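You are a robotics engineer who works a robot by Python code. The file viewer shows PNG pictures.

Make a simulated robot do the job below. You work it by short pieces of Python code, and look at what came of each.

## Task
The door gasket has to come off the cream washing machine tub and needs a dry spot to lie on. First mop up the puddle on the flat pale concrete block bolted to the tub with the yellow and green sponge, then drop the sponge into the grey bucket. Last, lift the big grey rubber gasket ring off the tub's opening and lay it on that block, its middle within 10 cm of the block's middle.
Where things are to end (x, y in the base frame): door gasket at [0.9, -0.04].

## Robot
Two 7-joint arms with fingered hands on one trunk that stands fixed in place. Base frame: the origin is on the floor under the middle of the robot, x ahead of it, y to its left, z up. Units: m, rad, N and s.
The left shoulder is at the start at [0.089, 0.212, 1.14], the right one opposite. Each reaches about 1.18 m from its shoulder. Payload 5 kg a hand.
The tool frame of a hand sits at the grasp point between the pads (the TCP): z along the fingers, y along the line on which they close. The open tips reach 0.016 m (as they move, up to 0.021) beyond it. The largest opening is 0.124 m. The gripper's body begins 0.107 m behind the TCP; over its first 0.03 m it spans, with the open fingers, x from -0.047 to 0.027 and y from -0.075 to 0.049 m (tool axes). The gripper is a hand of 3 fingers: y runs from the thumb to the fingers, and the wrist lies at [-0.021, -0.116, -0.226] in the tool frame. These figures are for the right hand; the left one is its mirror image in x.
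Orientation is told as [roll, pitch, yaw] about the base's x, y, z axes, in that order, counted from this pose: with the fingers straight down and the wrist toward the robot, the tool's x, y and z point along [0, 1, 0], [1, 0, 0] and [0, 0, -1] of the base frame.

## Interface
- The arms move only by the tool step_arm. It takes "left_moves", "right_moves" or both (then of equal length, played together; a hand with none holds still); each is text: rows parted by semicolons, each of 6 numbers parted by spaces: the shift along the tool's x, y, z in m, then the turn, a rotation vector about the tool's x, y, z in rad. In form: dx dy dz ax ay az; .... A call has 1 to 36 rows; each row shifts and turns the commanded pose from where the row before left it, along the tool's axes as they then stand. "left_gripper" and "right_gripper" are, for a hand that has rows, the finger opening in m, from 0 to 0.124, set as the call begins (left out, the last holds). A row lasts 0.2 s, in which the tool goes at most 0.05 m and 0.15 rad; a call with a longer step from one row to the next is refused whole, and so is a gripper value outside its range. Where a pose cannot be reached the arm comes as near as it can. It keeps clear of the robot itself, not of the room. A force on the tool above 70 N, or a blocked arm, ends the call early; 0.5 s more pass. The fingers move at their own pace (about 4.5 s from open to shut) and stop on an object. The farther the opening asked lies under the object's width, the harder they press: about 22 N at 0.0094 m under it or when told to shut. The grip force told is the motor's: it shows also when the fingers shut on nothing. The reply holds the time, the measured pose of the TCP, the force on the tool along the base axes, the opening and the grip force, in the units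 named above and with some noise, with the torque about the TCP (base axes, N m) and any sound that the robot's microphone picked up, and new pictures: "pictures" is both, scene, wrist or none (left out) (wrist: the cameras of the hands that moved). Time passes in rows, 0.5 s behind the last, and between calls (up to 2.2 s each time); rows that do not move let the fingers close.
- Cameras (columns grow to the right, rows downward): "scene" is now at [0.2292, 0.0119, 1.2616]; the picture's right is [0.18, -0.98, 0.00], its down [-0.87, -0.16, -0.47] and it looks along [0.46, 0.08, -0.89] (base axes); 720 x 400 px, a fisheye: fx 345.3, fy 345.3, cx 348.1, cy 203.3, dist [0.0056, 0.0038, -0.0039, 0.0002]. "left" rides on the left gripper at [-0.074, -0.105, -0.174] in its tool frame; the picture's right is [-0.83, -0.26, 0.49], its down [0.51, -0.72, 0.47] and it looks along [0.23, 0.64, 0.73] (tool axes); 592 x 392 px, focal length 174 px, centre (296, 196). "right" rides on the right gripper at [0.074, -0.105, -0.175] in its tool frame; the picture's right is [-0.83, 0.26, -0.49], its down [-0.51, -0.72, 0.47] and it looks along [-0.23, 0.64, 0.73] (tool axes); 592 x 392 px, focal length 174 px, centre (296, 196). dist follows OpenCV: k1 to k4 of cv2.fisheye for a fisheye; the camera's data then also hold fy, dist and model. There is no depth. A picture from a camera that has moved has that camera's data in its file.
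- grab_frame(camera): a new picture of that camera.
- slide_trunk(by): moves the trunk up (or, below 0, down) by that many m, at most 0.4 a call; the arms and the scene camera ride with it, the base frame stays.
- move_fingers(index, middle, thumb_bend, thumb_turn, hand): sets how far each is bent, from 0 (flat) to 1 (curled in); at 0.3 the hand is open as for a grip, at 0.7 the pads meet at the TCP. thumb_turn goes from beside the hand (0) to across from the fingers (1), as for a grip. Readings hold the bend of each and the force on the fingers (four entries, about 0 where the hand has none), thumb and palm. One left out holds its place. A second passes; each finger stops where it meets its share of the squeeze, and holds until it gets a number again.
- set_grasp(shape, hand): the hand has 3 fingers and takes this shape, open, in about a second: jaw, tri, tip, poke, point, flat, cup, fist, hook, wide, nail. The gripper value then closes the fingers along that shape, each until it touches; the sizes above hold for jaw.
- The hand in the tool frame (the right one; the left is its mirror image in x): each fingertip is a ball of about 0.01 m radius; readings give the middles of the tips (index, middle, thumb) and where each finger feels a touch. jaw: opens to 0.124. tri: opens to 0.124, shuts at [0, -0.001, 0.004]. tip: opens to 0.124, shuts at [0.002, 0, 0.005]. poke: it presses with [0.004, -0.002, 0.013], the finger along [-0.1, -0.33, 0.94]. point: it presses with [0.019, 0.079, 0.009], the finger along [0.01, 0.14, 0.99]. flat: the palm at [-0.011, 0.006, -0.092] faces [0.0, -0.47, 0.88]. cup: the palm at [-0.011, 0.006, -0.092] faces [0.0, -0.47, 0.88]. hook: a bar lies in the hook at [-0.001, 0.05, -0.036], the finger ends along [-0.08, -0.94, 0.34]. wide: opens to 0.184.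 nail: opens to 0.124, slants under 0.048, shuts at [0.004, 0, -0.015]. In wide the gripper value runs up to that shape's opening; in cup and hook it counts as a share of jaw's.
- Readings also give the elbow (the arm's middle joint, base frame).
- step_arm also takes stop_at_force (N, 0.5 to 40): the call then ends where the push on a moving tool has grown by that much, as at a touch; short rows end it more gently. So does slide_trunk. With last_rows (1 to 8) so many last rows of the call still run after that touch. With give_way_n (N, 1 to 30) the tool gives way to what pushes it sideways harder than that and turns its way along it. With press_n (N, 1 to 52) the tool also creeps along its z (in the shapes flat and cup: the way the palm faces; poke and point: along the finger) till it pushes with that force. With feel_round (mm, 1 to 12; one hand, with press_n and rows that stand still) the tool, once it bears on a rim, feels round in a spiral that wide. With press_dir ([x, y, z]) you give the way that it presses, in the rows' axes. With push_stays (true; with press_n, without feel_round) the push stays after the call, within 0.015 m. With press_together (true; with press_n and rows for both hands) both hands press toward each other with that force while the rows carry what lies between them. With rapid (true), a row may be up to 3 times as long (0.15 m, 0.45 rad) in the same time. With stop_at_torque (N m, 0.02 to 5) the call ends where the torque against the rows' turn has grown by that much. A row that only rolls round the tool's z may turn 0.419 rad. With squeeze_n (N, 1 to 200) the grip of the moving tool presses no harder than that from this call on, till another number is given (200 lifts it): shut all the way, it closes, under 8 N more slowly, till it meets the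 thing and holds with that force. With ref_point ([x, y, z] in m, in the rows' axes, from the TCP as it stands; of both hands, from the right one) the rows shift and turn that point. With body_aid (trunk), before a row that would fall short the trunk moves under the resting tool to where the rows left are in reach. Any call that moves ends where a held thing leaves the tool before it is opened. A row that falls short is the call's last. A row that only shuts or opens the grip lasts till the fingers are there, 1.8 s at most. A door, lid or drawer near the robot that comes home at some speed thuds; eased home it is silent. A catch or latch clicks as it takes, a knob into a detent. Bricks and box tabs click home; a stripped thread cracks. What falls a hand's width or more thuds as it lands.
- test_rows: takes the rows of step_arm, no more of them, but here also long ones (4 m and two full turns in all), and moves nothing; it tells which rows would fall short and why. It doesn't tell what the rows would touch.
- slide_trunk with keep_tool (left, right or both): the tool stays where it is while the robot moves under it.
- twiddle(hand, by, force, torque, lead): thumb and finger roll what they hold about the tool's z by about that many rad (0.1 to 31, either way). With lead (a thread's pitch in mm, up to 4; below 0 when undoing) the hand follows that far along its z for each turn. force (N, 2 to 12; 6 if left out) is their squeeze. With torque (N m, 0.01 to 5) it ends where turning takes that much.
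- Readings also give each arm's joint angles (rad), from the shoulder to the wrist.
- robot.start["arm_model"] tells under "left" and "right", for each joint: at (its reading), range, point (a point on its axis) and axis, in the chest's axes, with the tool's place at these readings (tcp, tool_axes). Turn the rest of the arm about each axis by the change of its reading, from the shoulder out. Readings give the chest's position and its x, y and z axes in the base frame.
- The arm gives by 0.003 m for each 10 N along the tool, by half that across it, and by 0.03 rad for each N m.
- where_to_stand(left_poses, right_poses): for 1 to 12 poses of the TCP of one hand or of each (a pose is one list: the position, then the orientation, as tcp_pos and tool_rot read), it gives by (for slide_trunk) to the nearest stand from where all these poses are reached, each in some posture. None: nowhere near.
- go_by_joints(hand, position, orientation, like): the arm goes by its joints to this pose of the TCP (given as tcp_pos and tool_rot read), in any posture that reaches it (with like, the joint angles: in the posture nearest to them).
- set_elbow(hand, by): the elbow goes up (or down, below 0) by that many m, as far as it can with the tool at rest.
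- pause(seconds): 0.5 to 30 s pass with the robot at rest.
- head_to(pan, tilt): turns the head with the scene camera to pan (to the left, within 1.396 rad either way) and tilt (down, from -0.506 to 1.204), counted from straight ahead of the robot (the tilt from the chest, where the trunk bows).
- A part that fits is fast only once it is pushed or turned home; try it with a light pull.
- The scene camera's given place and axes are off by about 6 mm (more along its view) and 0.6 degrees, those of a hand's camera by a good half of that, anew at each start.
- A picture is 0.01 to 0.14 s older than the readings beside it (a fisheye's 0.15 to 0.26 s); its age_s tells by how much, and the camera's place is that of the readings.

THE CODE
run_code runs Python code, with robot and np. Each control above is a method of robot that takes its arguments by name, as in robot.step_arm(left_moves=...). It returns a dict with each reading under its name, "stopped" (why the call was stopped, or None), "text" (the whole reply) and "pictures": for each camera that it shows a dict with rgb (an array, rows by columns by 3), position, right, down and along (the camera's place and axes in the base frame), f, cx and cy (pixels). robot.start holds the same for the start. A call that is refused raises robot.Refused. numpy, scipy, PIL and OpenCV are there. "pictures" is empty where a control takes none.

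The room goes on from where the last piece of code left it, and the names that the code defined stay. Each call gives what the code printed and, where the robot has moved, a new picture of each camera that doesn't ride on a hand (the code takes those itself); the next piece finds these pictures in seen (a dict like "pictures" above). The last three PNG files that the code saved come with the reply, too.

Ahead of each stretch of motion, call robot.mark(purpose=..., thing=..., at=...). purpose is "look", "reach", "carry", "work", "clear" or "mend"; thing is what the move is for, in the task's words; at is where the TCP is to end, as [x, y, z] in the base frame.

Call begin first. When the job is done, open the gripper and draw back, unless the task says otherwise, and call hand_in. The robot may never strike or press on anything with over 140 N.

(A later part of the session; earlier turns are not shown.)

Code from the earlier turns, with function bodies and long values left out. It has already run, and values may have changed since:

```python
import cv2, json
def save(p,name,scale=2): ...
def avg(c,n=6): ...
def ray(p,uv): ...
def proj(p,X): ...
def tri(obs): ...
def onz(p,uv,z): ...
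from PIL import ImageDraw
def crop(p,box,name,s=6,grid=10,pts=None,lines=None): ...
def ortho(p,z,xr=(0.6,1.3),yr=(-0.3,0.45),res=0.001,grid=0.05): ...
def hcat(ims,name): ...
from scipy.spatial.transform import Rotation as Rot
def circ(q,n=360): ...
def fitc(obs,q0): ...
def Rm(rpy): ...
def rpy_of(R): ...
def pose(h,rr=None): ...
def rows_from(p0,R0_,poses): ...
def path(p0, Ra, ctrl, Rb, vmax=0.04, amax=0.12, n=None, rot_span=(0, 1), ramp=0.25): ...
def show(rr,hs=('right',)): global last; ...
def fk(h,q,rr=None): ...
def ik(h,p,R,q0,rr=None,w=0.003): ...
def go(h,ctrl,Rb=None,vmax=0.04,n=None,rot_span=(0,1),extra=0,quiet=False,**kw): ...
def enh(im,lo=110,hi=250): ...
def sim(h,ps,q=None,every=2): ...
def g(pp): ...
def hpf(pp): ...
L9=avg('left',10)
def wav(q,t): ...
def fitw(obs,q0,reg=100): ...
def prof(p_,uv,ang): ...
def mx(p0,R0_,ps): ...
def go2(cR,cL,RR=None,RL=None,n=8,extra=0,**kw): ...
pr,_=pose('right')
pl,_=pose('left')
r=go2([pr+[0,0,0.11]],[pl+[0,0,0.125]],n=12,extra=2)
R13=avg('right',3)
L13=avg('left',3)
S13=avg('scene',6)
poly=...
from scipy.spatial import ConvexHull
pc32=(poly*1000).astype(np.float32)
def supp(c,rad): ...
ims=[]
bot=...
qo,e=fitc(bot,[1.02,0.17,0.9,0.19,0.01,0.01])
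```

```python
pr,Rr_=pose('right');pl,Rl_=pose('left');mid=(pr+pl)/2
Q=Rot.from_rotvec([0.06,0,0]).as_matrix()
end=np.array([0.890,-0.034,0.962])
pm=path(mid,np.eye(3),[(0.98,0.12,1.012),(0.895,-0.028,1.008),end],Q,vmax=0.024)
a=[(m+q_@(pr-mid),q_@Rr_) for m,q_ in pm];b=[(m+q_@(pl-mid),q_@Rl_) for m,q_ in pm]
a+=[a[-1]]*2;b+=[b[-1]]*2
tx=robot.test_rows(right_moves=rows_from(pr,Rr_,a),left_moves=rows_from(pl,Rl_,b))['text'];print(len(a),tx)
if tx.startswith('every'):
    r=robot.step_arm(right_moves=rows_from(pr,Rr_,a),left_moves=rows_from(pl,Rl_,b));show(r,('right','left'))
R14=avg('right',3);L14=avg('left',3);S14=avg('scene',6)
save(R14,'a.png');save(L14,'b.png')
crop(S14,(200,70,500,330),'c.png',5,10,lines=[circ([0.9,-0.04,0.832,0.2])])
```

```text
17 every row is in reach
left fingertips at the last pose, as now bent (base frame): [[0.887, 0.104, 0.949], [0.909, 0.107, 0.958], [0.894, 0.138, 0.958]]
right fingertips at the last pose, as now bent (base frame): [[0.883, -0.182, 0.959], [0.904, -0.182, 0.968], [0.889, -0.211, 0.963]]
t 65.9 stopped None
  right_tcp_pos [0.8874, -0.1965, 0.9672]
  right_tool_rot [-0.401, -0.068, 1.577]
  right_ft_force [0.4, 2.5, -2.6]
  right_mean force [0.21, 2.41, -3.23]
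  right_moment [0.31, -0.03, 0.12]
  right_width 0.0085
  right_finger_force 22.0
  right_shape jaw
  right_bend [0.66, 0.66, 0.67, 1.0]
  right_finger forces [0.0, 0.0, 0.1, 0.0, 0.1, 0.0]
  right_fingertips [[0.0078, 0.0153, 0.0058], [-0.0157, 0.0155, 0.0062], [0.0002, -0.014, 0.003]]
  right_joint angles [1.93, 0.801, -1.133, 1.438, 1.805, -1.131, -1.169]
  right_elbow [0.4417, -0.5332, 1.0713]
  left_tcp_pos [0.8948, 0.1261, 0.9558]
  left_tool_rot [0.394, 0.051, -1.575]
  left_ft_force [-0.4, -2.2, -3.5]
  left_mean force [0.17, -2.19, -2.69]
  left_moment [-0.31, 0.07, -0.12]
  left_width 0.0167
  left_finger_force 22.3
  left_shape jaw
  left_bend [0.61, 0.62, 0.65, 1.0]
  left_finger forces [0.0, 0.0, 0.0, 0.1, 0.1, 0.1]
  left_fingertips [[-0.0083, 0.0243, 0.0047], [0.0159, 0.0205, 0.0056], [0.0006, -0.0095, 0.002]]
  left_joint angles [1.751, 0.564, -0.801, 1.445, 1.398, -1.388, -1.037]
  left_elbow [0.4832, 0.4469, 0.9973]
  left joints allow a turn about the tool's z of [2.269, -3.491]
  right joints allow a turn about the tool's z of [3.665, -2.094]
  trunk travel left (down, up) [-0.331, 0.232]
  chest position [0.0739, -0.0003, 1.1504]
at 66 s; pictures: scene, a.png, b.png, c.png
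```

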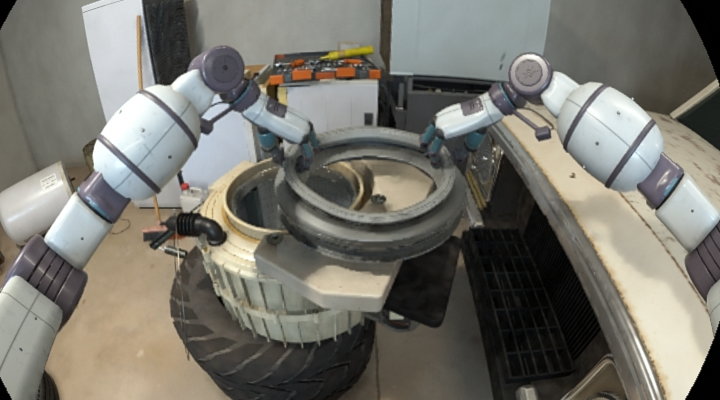

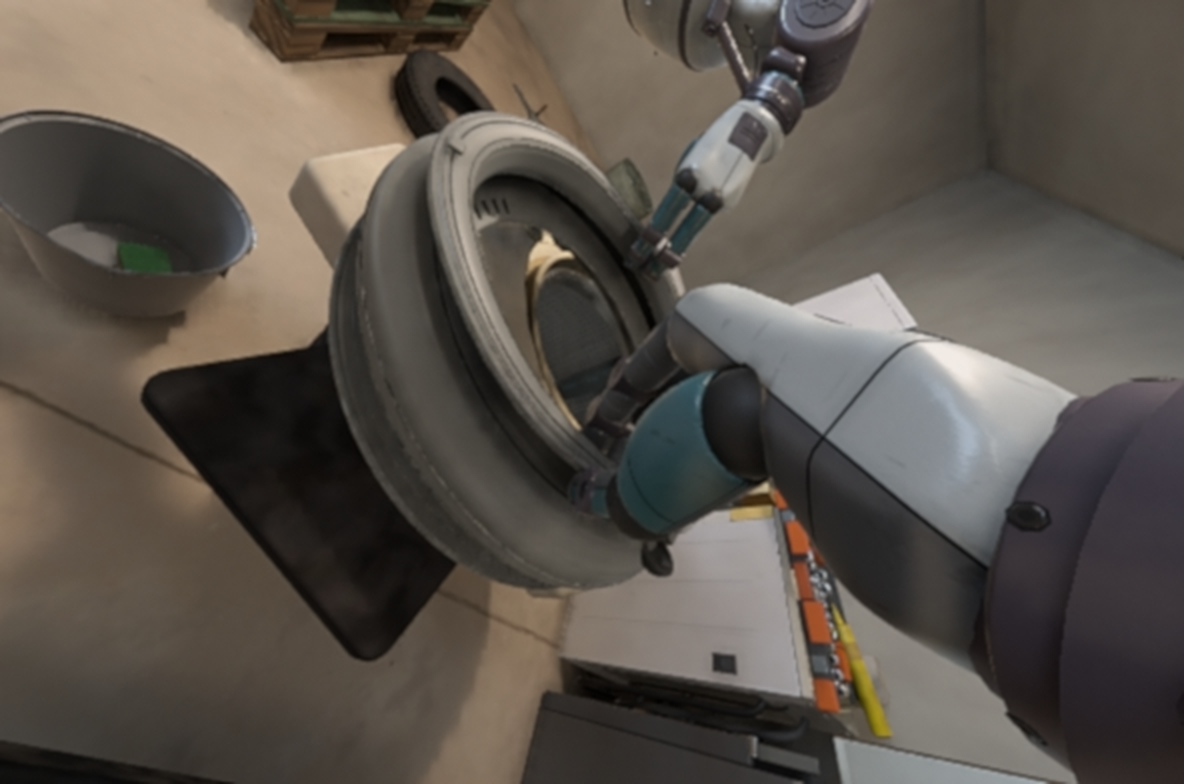

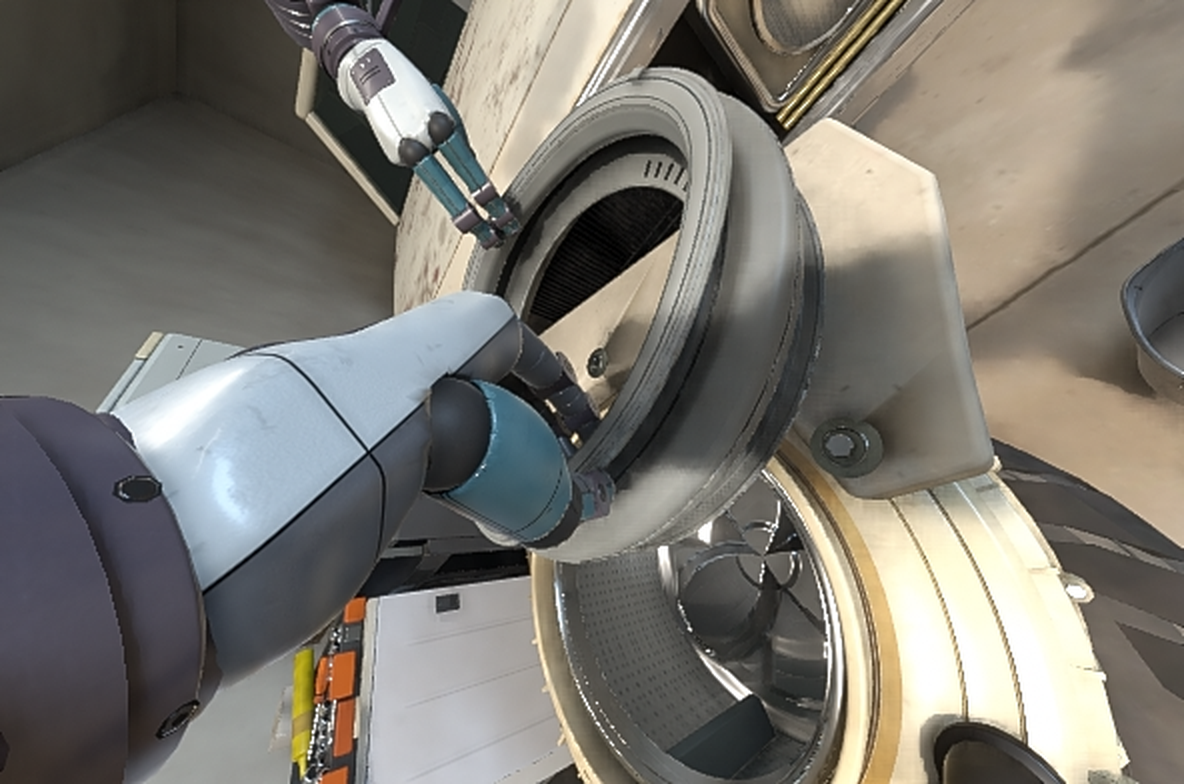

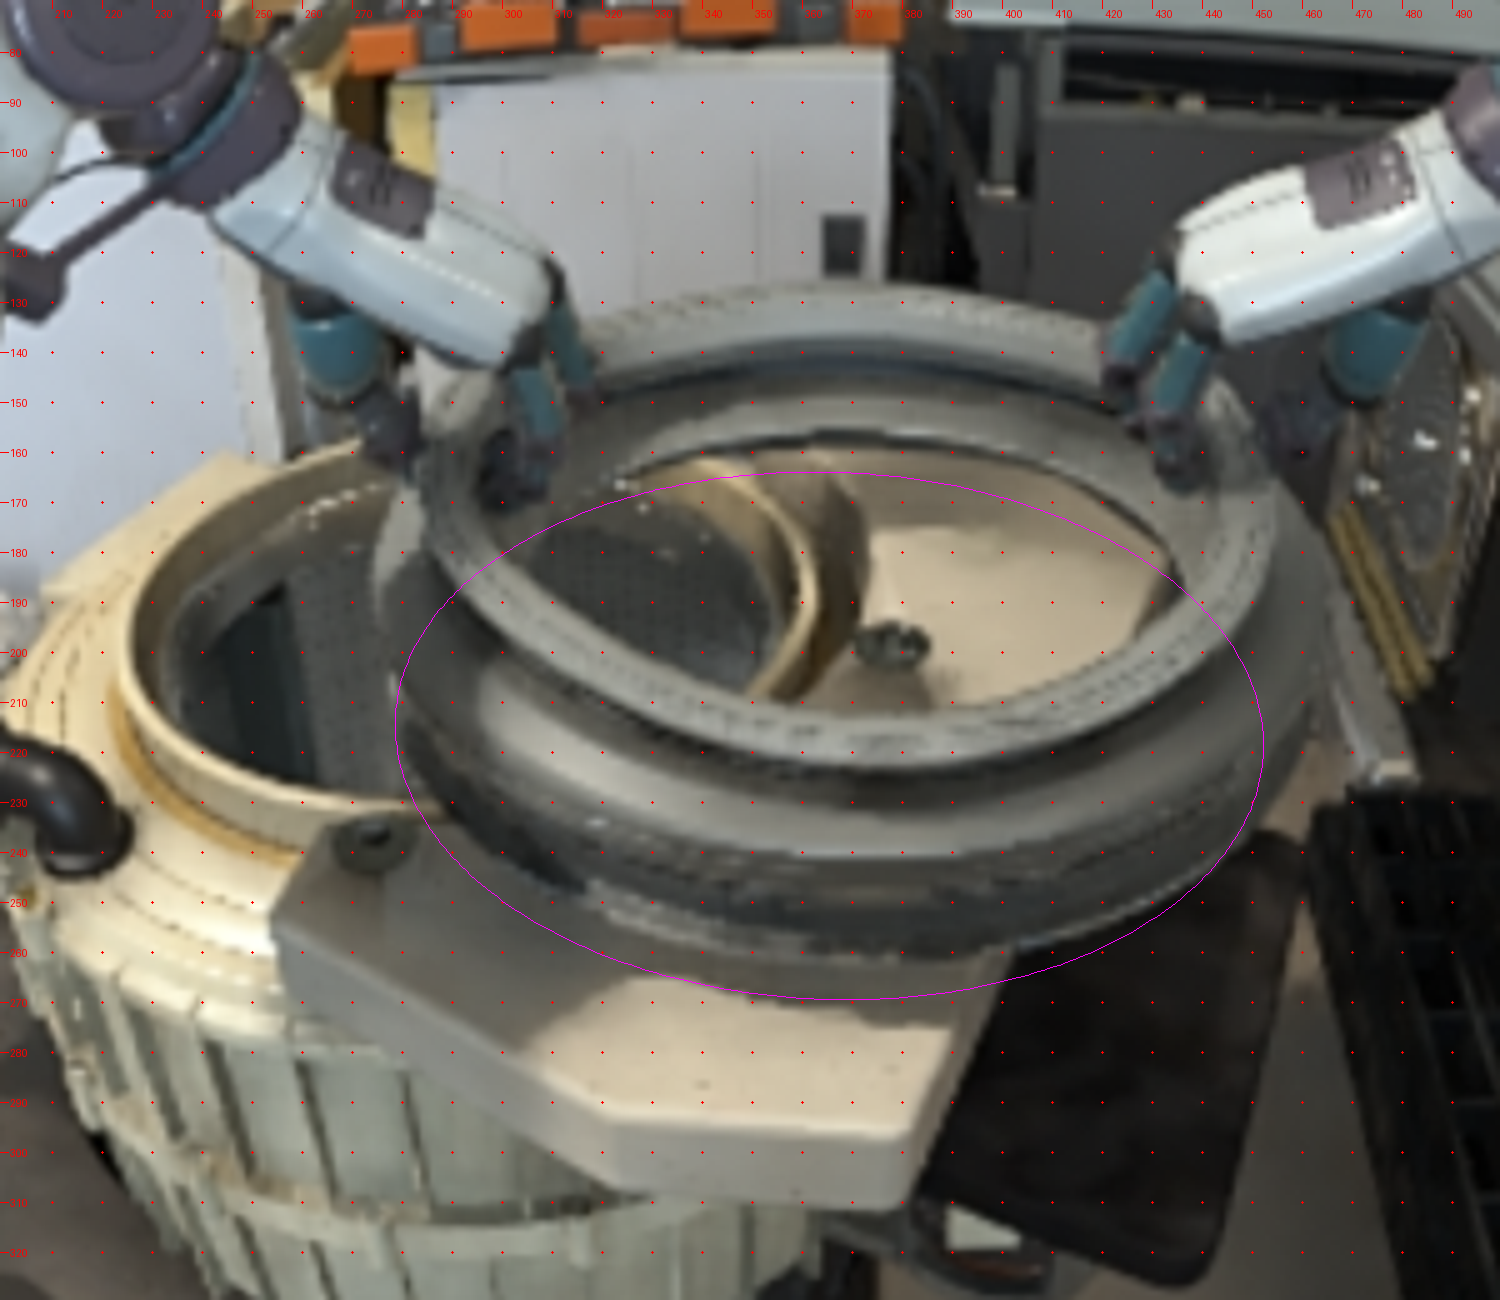

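```python
pr,Rr_=pose('right');pl,Rl_=pose('left')
dd=np.array([0,0.003,-0.034])
a=[(pr+dd*i/9,Rr_) for i in range(1,10)];b=[(pl+dd*i/9,Rl_) for i in range(1,10)]
r=robot.step_arm(right_moves=rows_from(pr,Rr_,a+[a[-1]]*2),left_moves=rows_from(pl,Rl_,b+[b[-1]]*2),stop_at_force=3);show(r,('right','left'))
R15=avg('right',3);L15=avg('left',3);S15=avg('scene',6)
save(R15,'a.png');save(L15,'b.png')
crop(S15,(200,70,500,330),'c.png',5,10,lines=[circ([0.9,-0.04,0.832,0.2])])
```

```text
t 68.6 stopped stopped in row 11 (left hand): the force on the tool changed by as much as was asked; the commanded pose now lies on the row's line, as far along as the tool got
  right_tcp_pos [0.8869, -0.1936, 0.9329]
  right_tool_rot [-0.405, -0.078, 1.583]
  right_ft_force [0.2, 1.7, -1.3]
  right_mean force [0.96, 1.92, -1.99]
  right_moment [0.31, -0.05, 0.11]
  right_width 0.0085
  right_finger_force 21.8
  right_shape jaw
  right_bend [0.66, 0.66, 0.67, 1.0]
  right_finger forces [0.1, 0.1, 0.0, 0.0, 0.0, 0.1]
  right_fingertips [[0.0078, 0.0153, 0.0058], [-0.0152, 0.0153, 0.0063], [0.0002, -0.014, 0.003]]
  right_joint angles [1.874, 0.801, -1.126, 1.442, 1.796, -1.091, -1.197]
  right_elbow [0.4371, -0.532, 1.0586]
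  left_tcp_pos [0.8924, 0.1277, 0.9264]
  left_tool_rot [0.394, 0.04, -1.577]
  left_ft_force [0.3, -1.9, -0.1]
  left_mean force [0.17, -2.77, 0.84]
  left_moment [-0.28, 0.05, -0.1]
  left_width 0.0166
  left_finger_force 22.5
  left_shape jaw
  left_bend [0.61, 0.62, 0.65, 1.0]
  left_finger forces [0.0, 0.1, 0.0, 0.1, 0.0, 0.0]
  left_fingertips [[-0.0076, 0.0228, 0.0041], [0.0159, 0.0205, 0.0056], [0.0012, -0.0092, 0.0022]]
  left_joint angles [1.71, 0.576, -0.812, 1.447, 1.4, -1.342, -1.061]
  left_elbow [0.4764, 0.4484, 0.9843]
  left joints allow a turn about the tool's z of [2.269, -3.491]
  right joints allow a turn about the tool's z of [3.665, -2.269]
  trunk travel left (down, up) [-0.332, 0.232]
  chest position [0.0733, -0.0001, 1.1513]
  stopped in row 11 (left hand) the force on the tool changed by as much as was asked; the commanded pose now lies on the row's line, as far along as the tool got
at 69 s; pictures: scene, a.png, b.png, c.png
```

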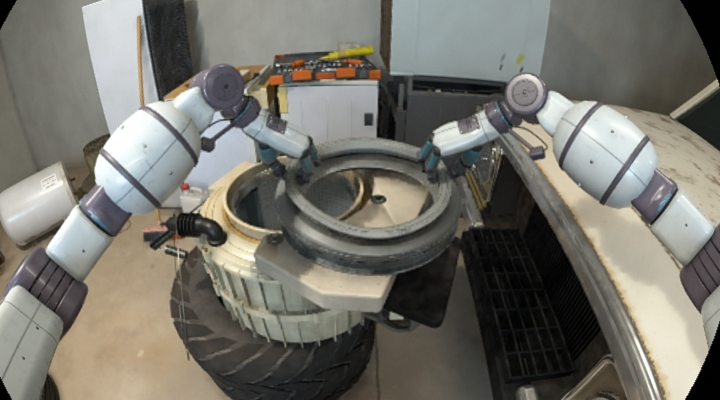

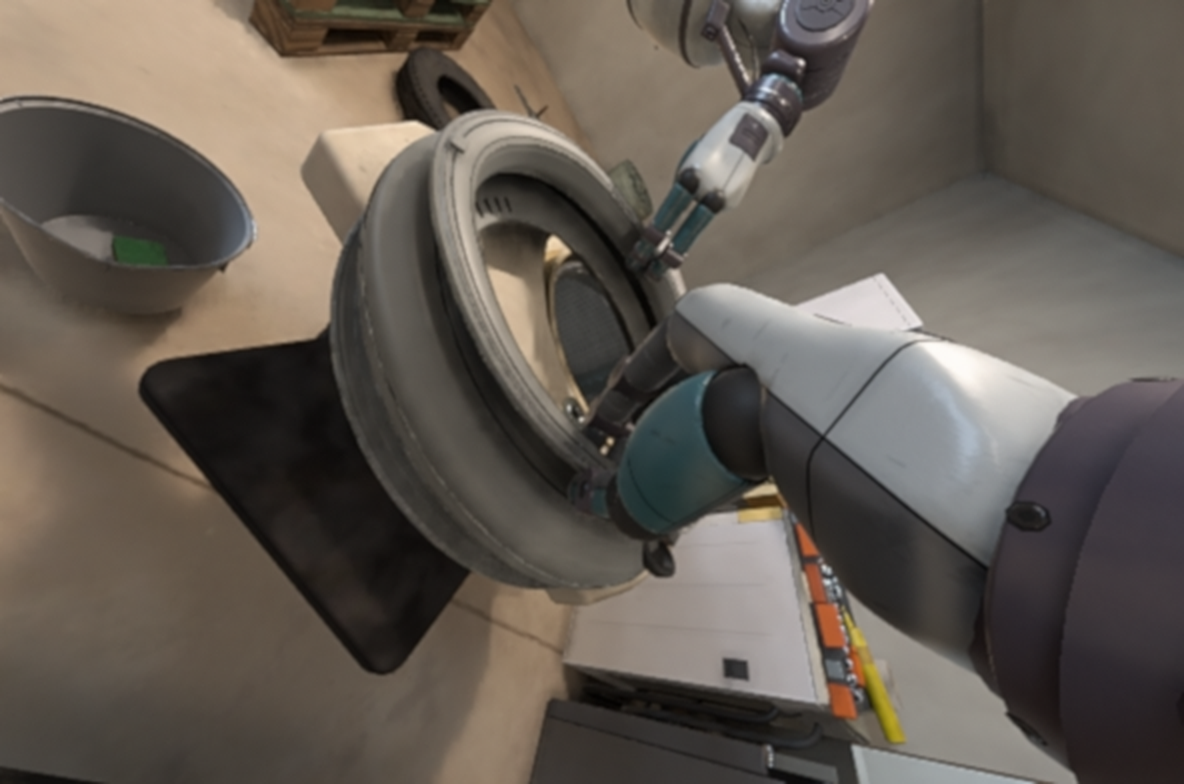

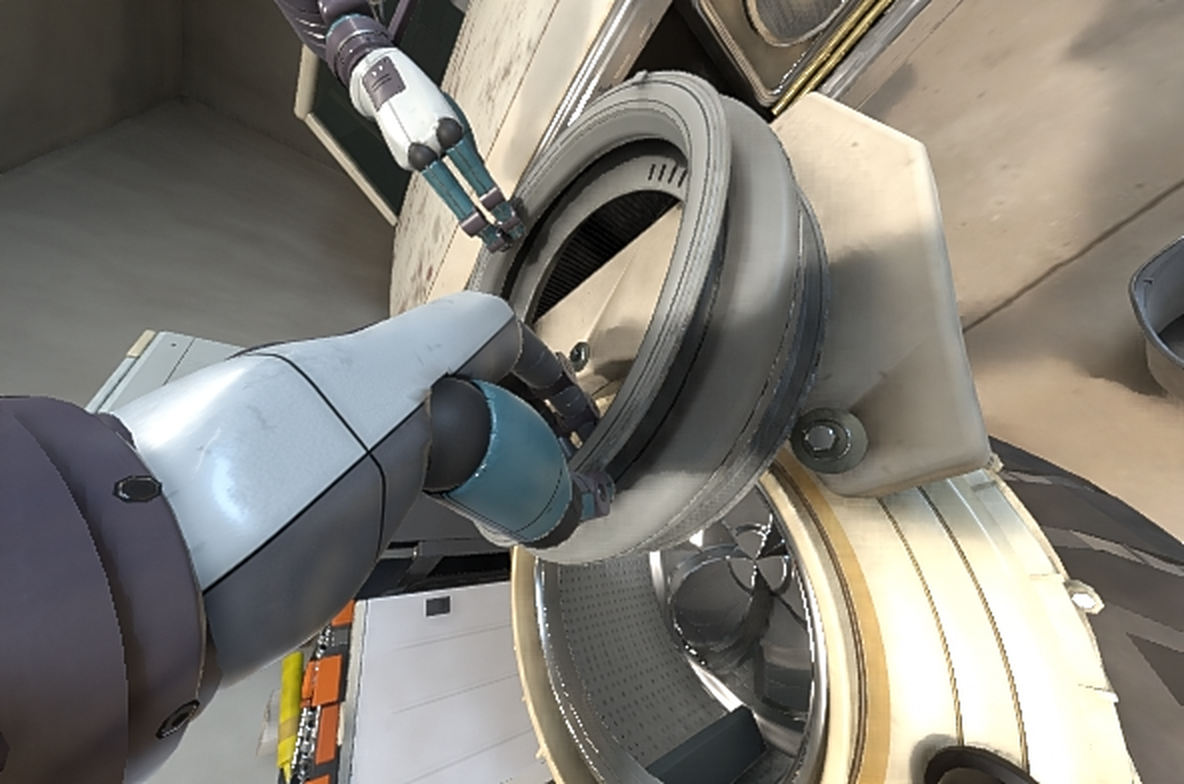

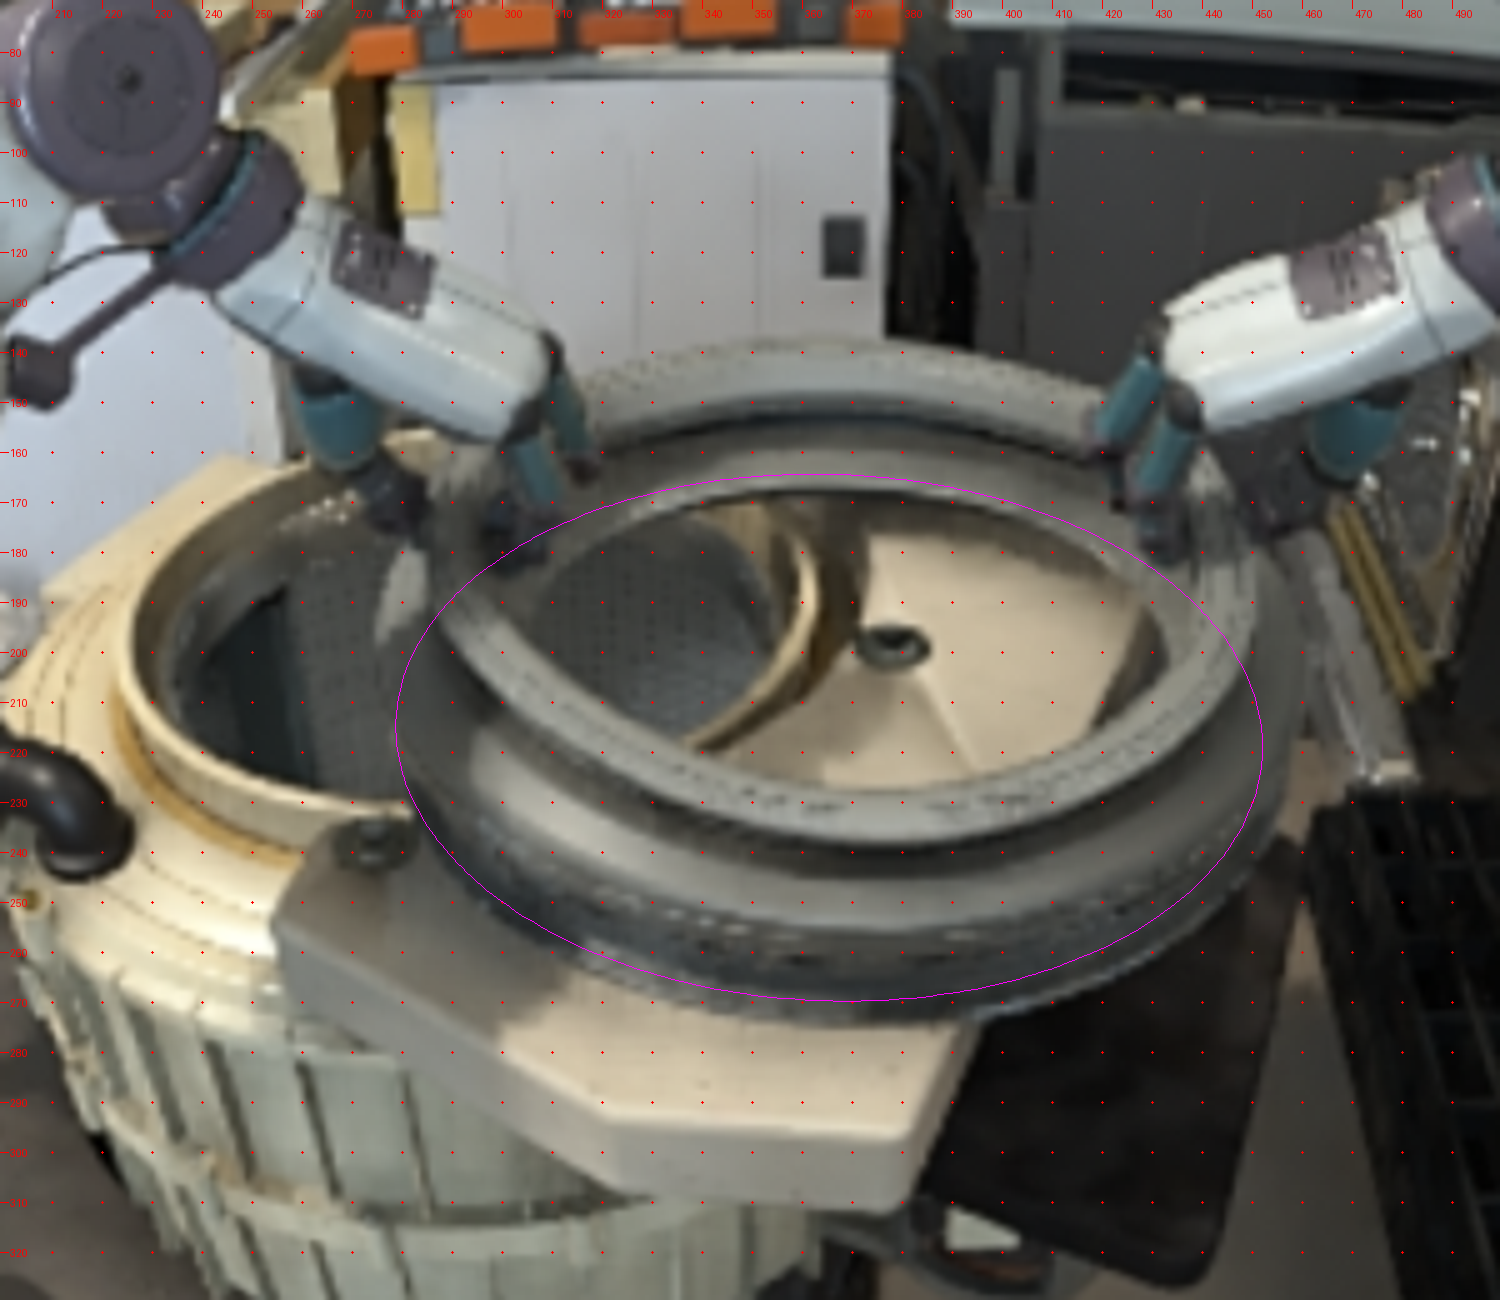

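```python
pr,Rr_=pose('right')
r=go('right',[pr+[0,0,-0.007]],n=3,extra=3);print(r['left_ft_force'],r.get('left_mean force'))
```

```text
t 69.8 stopped None
  right_tcp_pos [0.8883, -0.1947, 0.9284]
  right_tool_rot [-0.405, -0.078, 1.583]
  right_ft_force [-1.1, 2.2, 1.1]
  right_mean force [-0.72, 1.17, 0.57]
  right_moment [0.34, -0.07, 0.12]
  right_width 0.0086
  right_finger_force 22.1
  right_shape jaw
  right_bend [0.66, 0.66, 0.67, 1.0]
  right_finger forces [0.0, 0.0, 0.0, 0.1, 0.0, 0.1]
  right_fingertips [[0.0069, 0.0153, 0.0052], [-0.0152, 0.0153, 0.0063], [0.0002, -0.014, 0.003]]
  right_joint angles [1.866, 0.801, -1.124, 1.44, 1.794, -1.086, -1.203]
  right_elbow [0.437, -0.5323, 1.0535]
  right joints allow a turn about the tool's z of [3.665, -2.269]
  trunk travel left (down, up) [-0.332, 0.232]
  chest position [0.0729, -0.0001, 1.1514]
[0.0, -2.5, 0.2] [0.54, -2.63, 0.4]
at 70 s; pictures: scene
```

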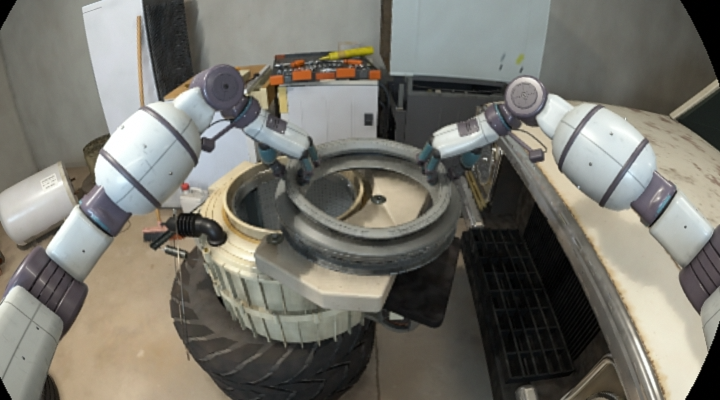

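```python
pr,Rr_=pose('right');pl,Rl_=pose('left')
robot.mark(purpose="clear",thing="door gasket",at=(pr+[-0.08,-0.02,0.17]).round(3).tolist())
r=robot.step_arm(right_moves='0 0 0 0 0 0',left_moves='0 0 0 0 0 0',right_gripper=0.07,left_gripper=0.07);show(r,('right','left'))
R16=avg('right',2);L16=avg('left',2);S16=avg('scene',4)
save(R16,'a.png');save(L16,'b.png')
crop(S16,(200,70,500,330),'c.png',4,0,lines=[circ([0.9,-0.04,0.832,0.2])])
```

```text
t 71.4 stopped None
  right_tcp_pos [0.8883, -0.1948, 0.9281]
  right_tool_rot [-0.405, -0.078, 1.583]
  right_ft_force [0.0, -0.2, 0.4]
  right_mean force [-0.14, 0.09, -0.05]
  right_moment [0.02, 0.0, -0.01]
  right_width 0.0706
  right_finger_force 0.1
  right_shape jaw
  right_bend [0.47, 0.47, 0.48, 1.0]
  right_finger forces [0.1, 0.1, 0.0, 0.0, 0.1, 0.0]
  right_fingertips [[0.0082, 0.0441, 0.0056], [-0.0147, 0.045, 0.0041], [0.0003, -0.046, 0.0039]]
  right_joint angles [1.864, 0.801, -1.124, 1.442, 1.792, -1.086, -1.203]
  right_elbow [0.437, -0.5323, 1.0535]
  left_tcp_pos [0.892, 0.1309, 0.9251]
  left_tool_rot [0.396, 0.052, -1.576]
  left_ft_force [0.3, -0.7, 0.2]
  left_mean force [0.29, -0.44, -0.35]
  left_moment [0.0, 0.02, 0.0]
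  left_width 0.0701
  left_finger_force 0.1
  left_shape jaw
  left_bend [0.47, 0.48, 0.47, 1.0]
  left_finger forces [0.0, 0.1, 0.0, 0.0, 0.0, 0.0]
  left_fingertips [[-0.0082, 0.0451, 0.0052], [0.0162, 0.0436, 0.0045], [0.0008, -0.0466, 0.0035]]
  left_joint angles [1.712, 0.576, -0.815, 1.449, 1.391, -1.346, -1.056]
  left_elbow [0.4743, 0.4505, 0.9857]
  left joints allow a turn about the tool's z of [2.269, -3.491]
  right joints allow a turn about the tool's z of [3.665, -2.269]
  trunk travel left (down, up) [-0.332, 0.232]
  chest position [0.0732, 0.0, 1.1513]
at 71 s; pictures: scene, a.png, b.png, c.png
```

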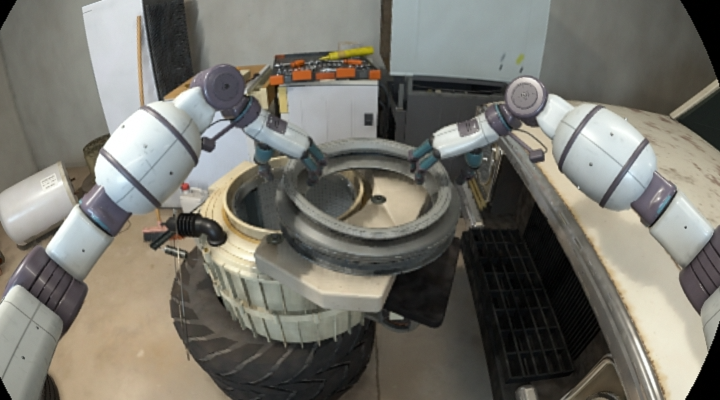

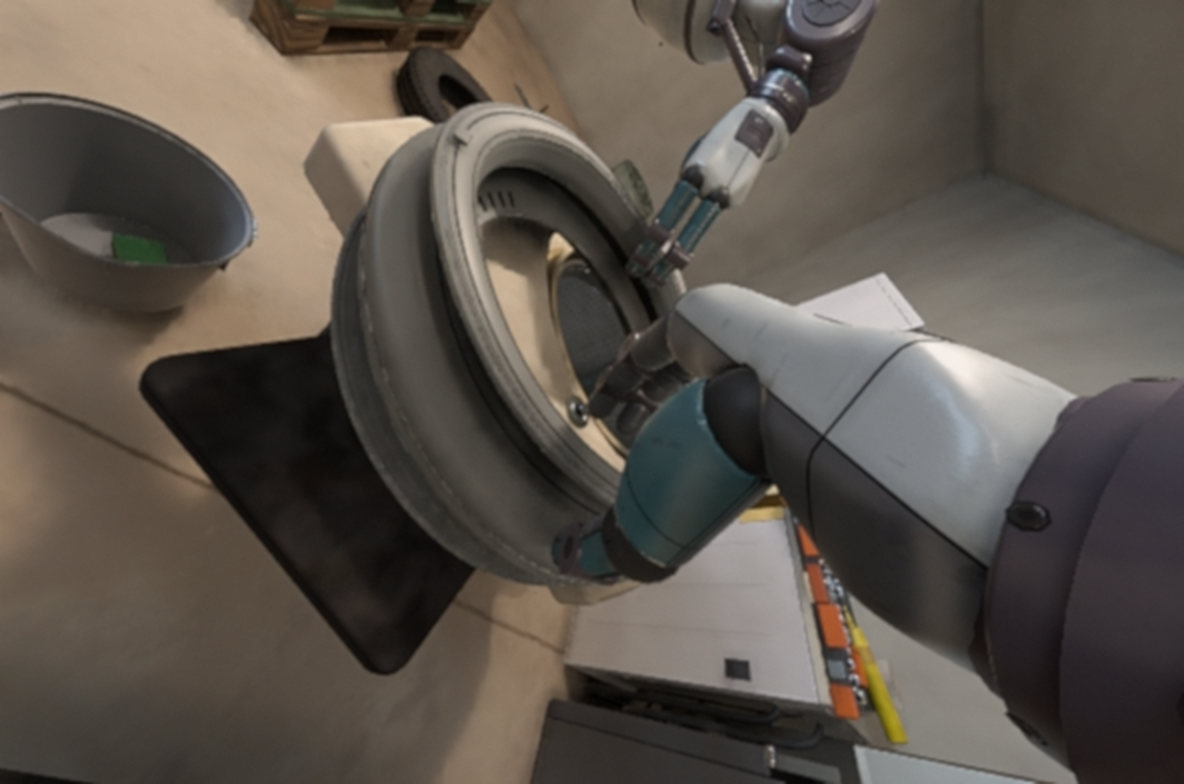

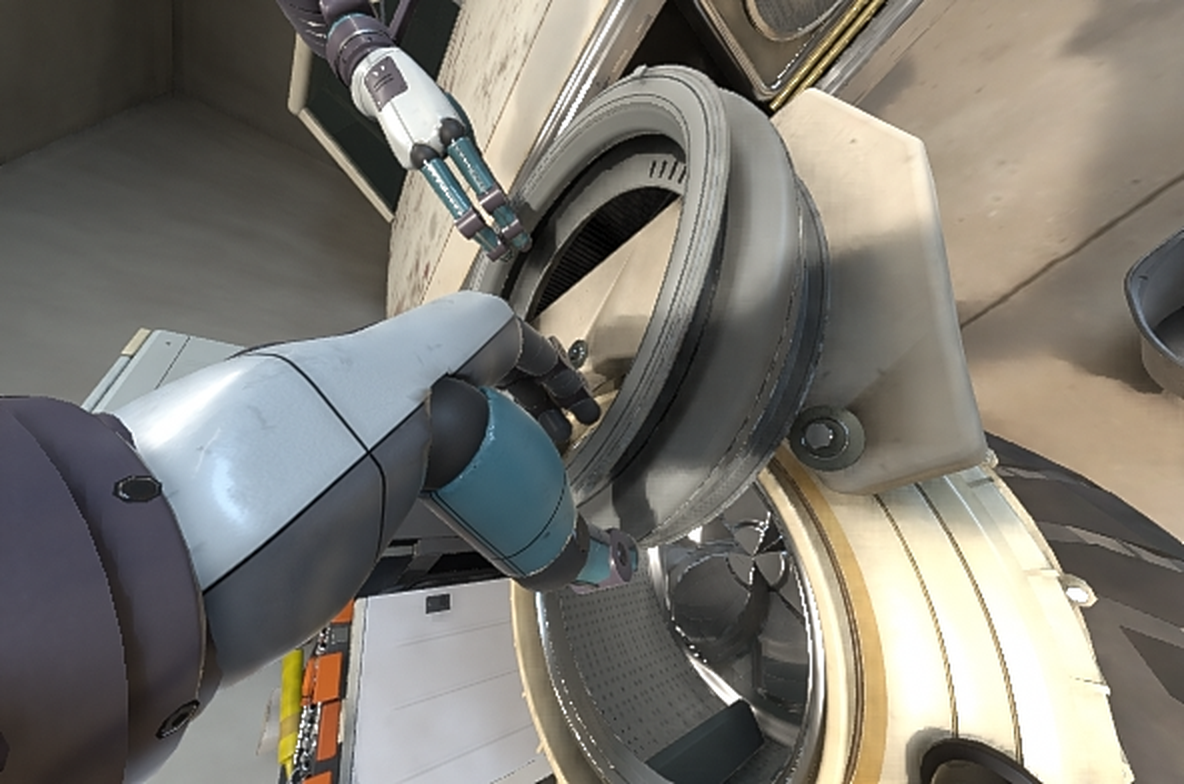

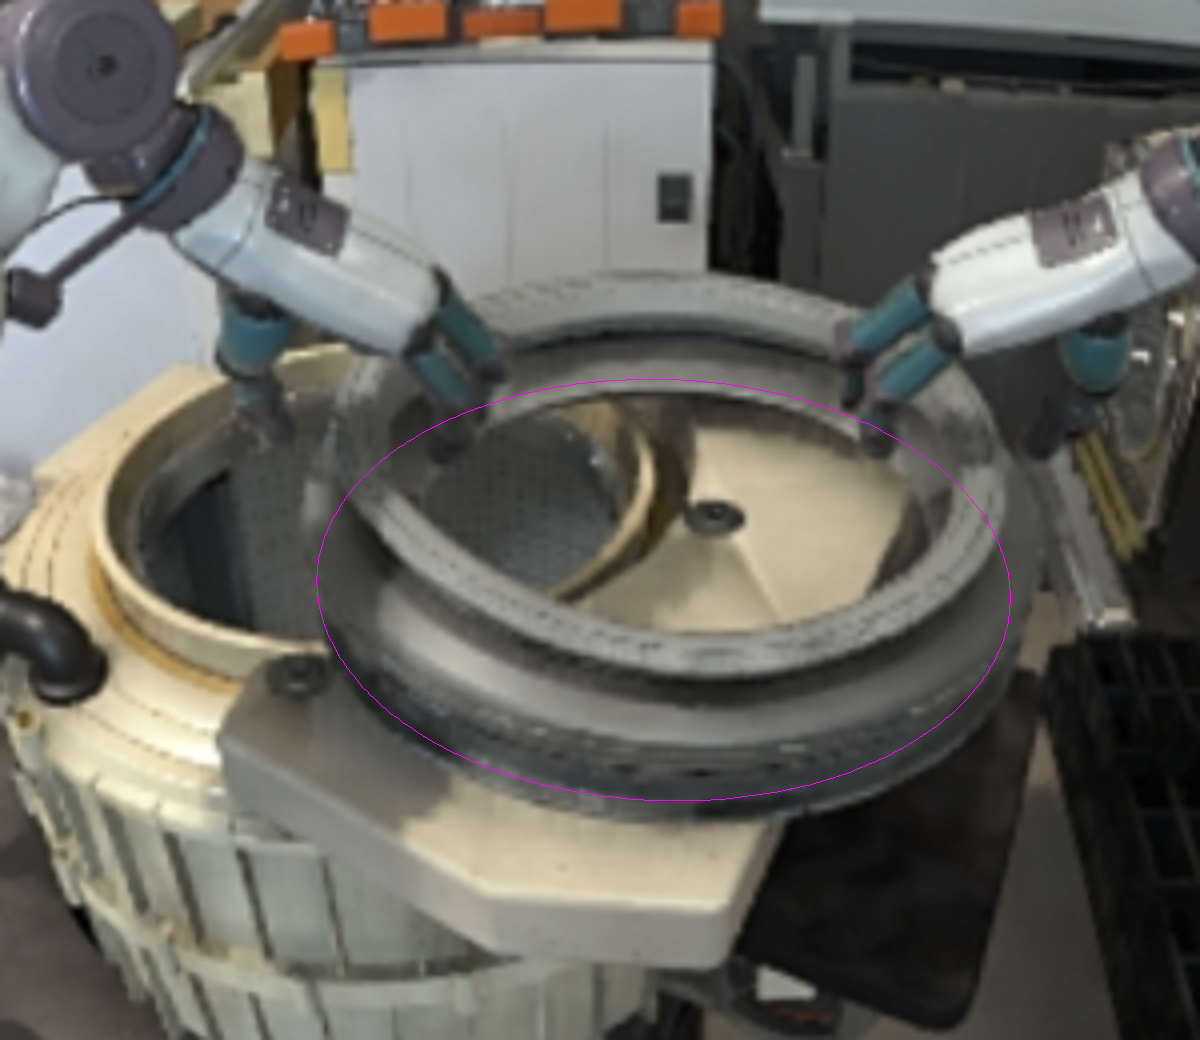

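```python
pr,Rr_=pose('right');pl,Rl_=pose('left')
cR=[pr+[-0.01,0,0.10],pr+[-0.08,-0.02,0.18]];cL=[pl+[-0.01,0,0.10],pl+[-0.08,0.06,0.18]]
tx=robot.test_rows(right_moves=rows_from(pr,Rr_,[(c,Rr_) for c in cR]),left_moves=rows_from(pl,Rl_,[(c,Rl_) for c in cL]))['text'];print(tx)
if tx.startswith('every'): r=go2(cR,cL,n=9)
R17=avg('right',4);L17=avg('left',4);S17=avg('scene',6)
save(R17,'a.png');save(L17,'b.png')
crop(S17,(200,70,500,330),'c.png',5,10,lines=[circ([0.9,-0.04,0.935,0.187])])
```

```text
every row is in reach
left fingertips at the last pose, as now bent (base frame): [[0.807, 0.145, 1.096], [0.829, 0.145, 1.105], [0.814, 0.236, 1.104]]
right fingertips at the last pose, as now bent (base frame): [[0.801, -0.166, 1.102], [0.822, -0.167, 1.112], [0.808, -0.258, 1.101]]
t 73.7 stopped None
  right_tcp_pos [0.807, -0.2122, 1.1054]
  right_tool_rot [-0.404, -0.068, 1.581]
  right_ft_force [0.9, -0.3, 0.7]
  right_moment [0.01, -0.02, 0.02]
  right_width 0.0707
  right_finger_force 0.1
  right_shape jaw
  right_bend [0.47, 0.47, 0.48, 1.0]
  right_finger forces [0.0, 0.1, 0.0, 0.0, 0.0, 0.0]
  right_fingertips [[0.0082, 0.0441, 0.0056], [-0.0147, 0.045, 0.0041], [0.0003, -0.046, 0.0039]]
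  right_joint angles [2.056, 0.909, -1.056, 1.625, 1.859, -1.265, -0.991]
  right_elbow [0.4093, -0.5686, 1.1279]
  left_tcp_pos [0.8113, 0.189, 1.1049]
  left_tool_rot [0.397, 0.049, -1.574]
  left_ft_force [0.1, -0.1, 0.3]
  left_moment [0.01, 0.02, 0.02]
  left_width 0.0701
  left_finger_force 0.1
  left_shape jaw
  left_bend [0.47, 0.48, 0.47, 1.0]
  left_finger forces [0.0, 0.0, 0.1, 0.1, 0.0, 0.0]
  left_fingertips [[-0.0082, 0.0451, 0.0052], [0.0162, 0.0436, 0.0045], [-0.0004, -0.045, 0.0043]]
  left_joint angles [1.869, 0.707, -0.707, 1.62, 1.552, -1.571, -0.908]
  left_elbow [0.46, 0.5073, 1.0577]
  left joints allow a turn about the tool's z of [2.269, -3.491]
  right joints allow a turn about the tool's z of [3.491, -2.269]
  trunk travel left (down, up) [-0.332, 0.232]
  chest position [0.0727, -0.0, 1.1515]
at 74 s; pictures: scene, a.png, b.png, c.png
```

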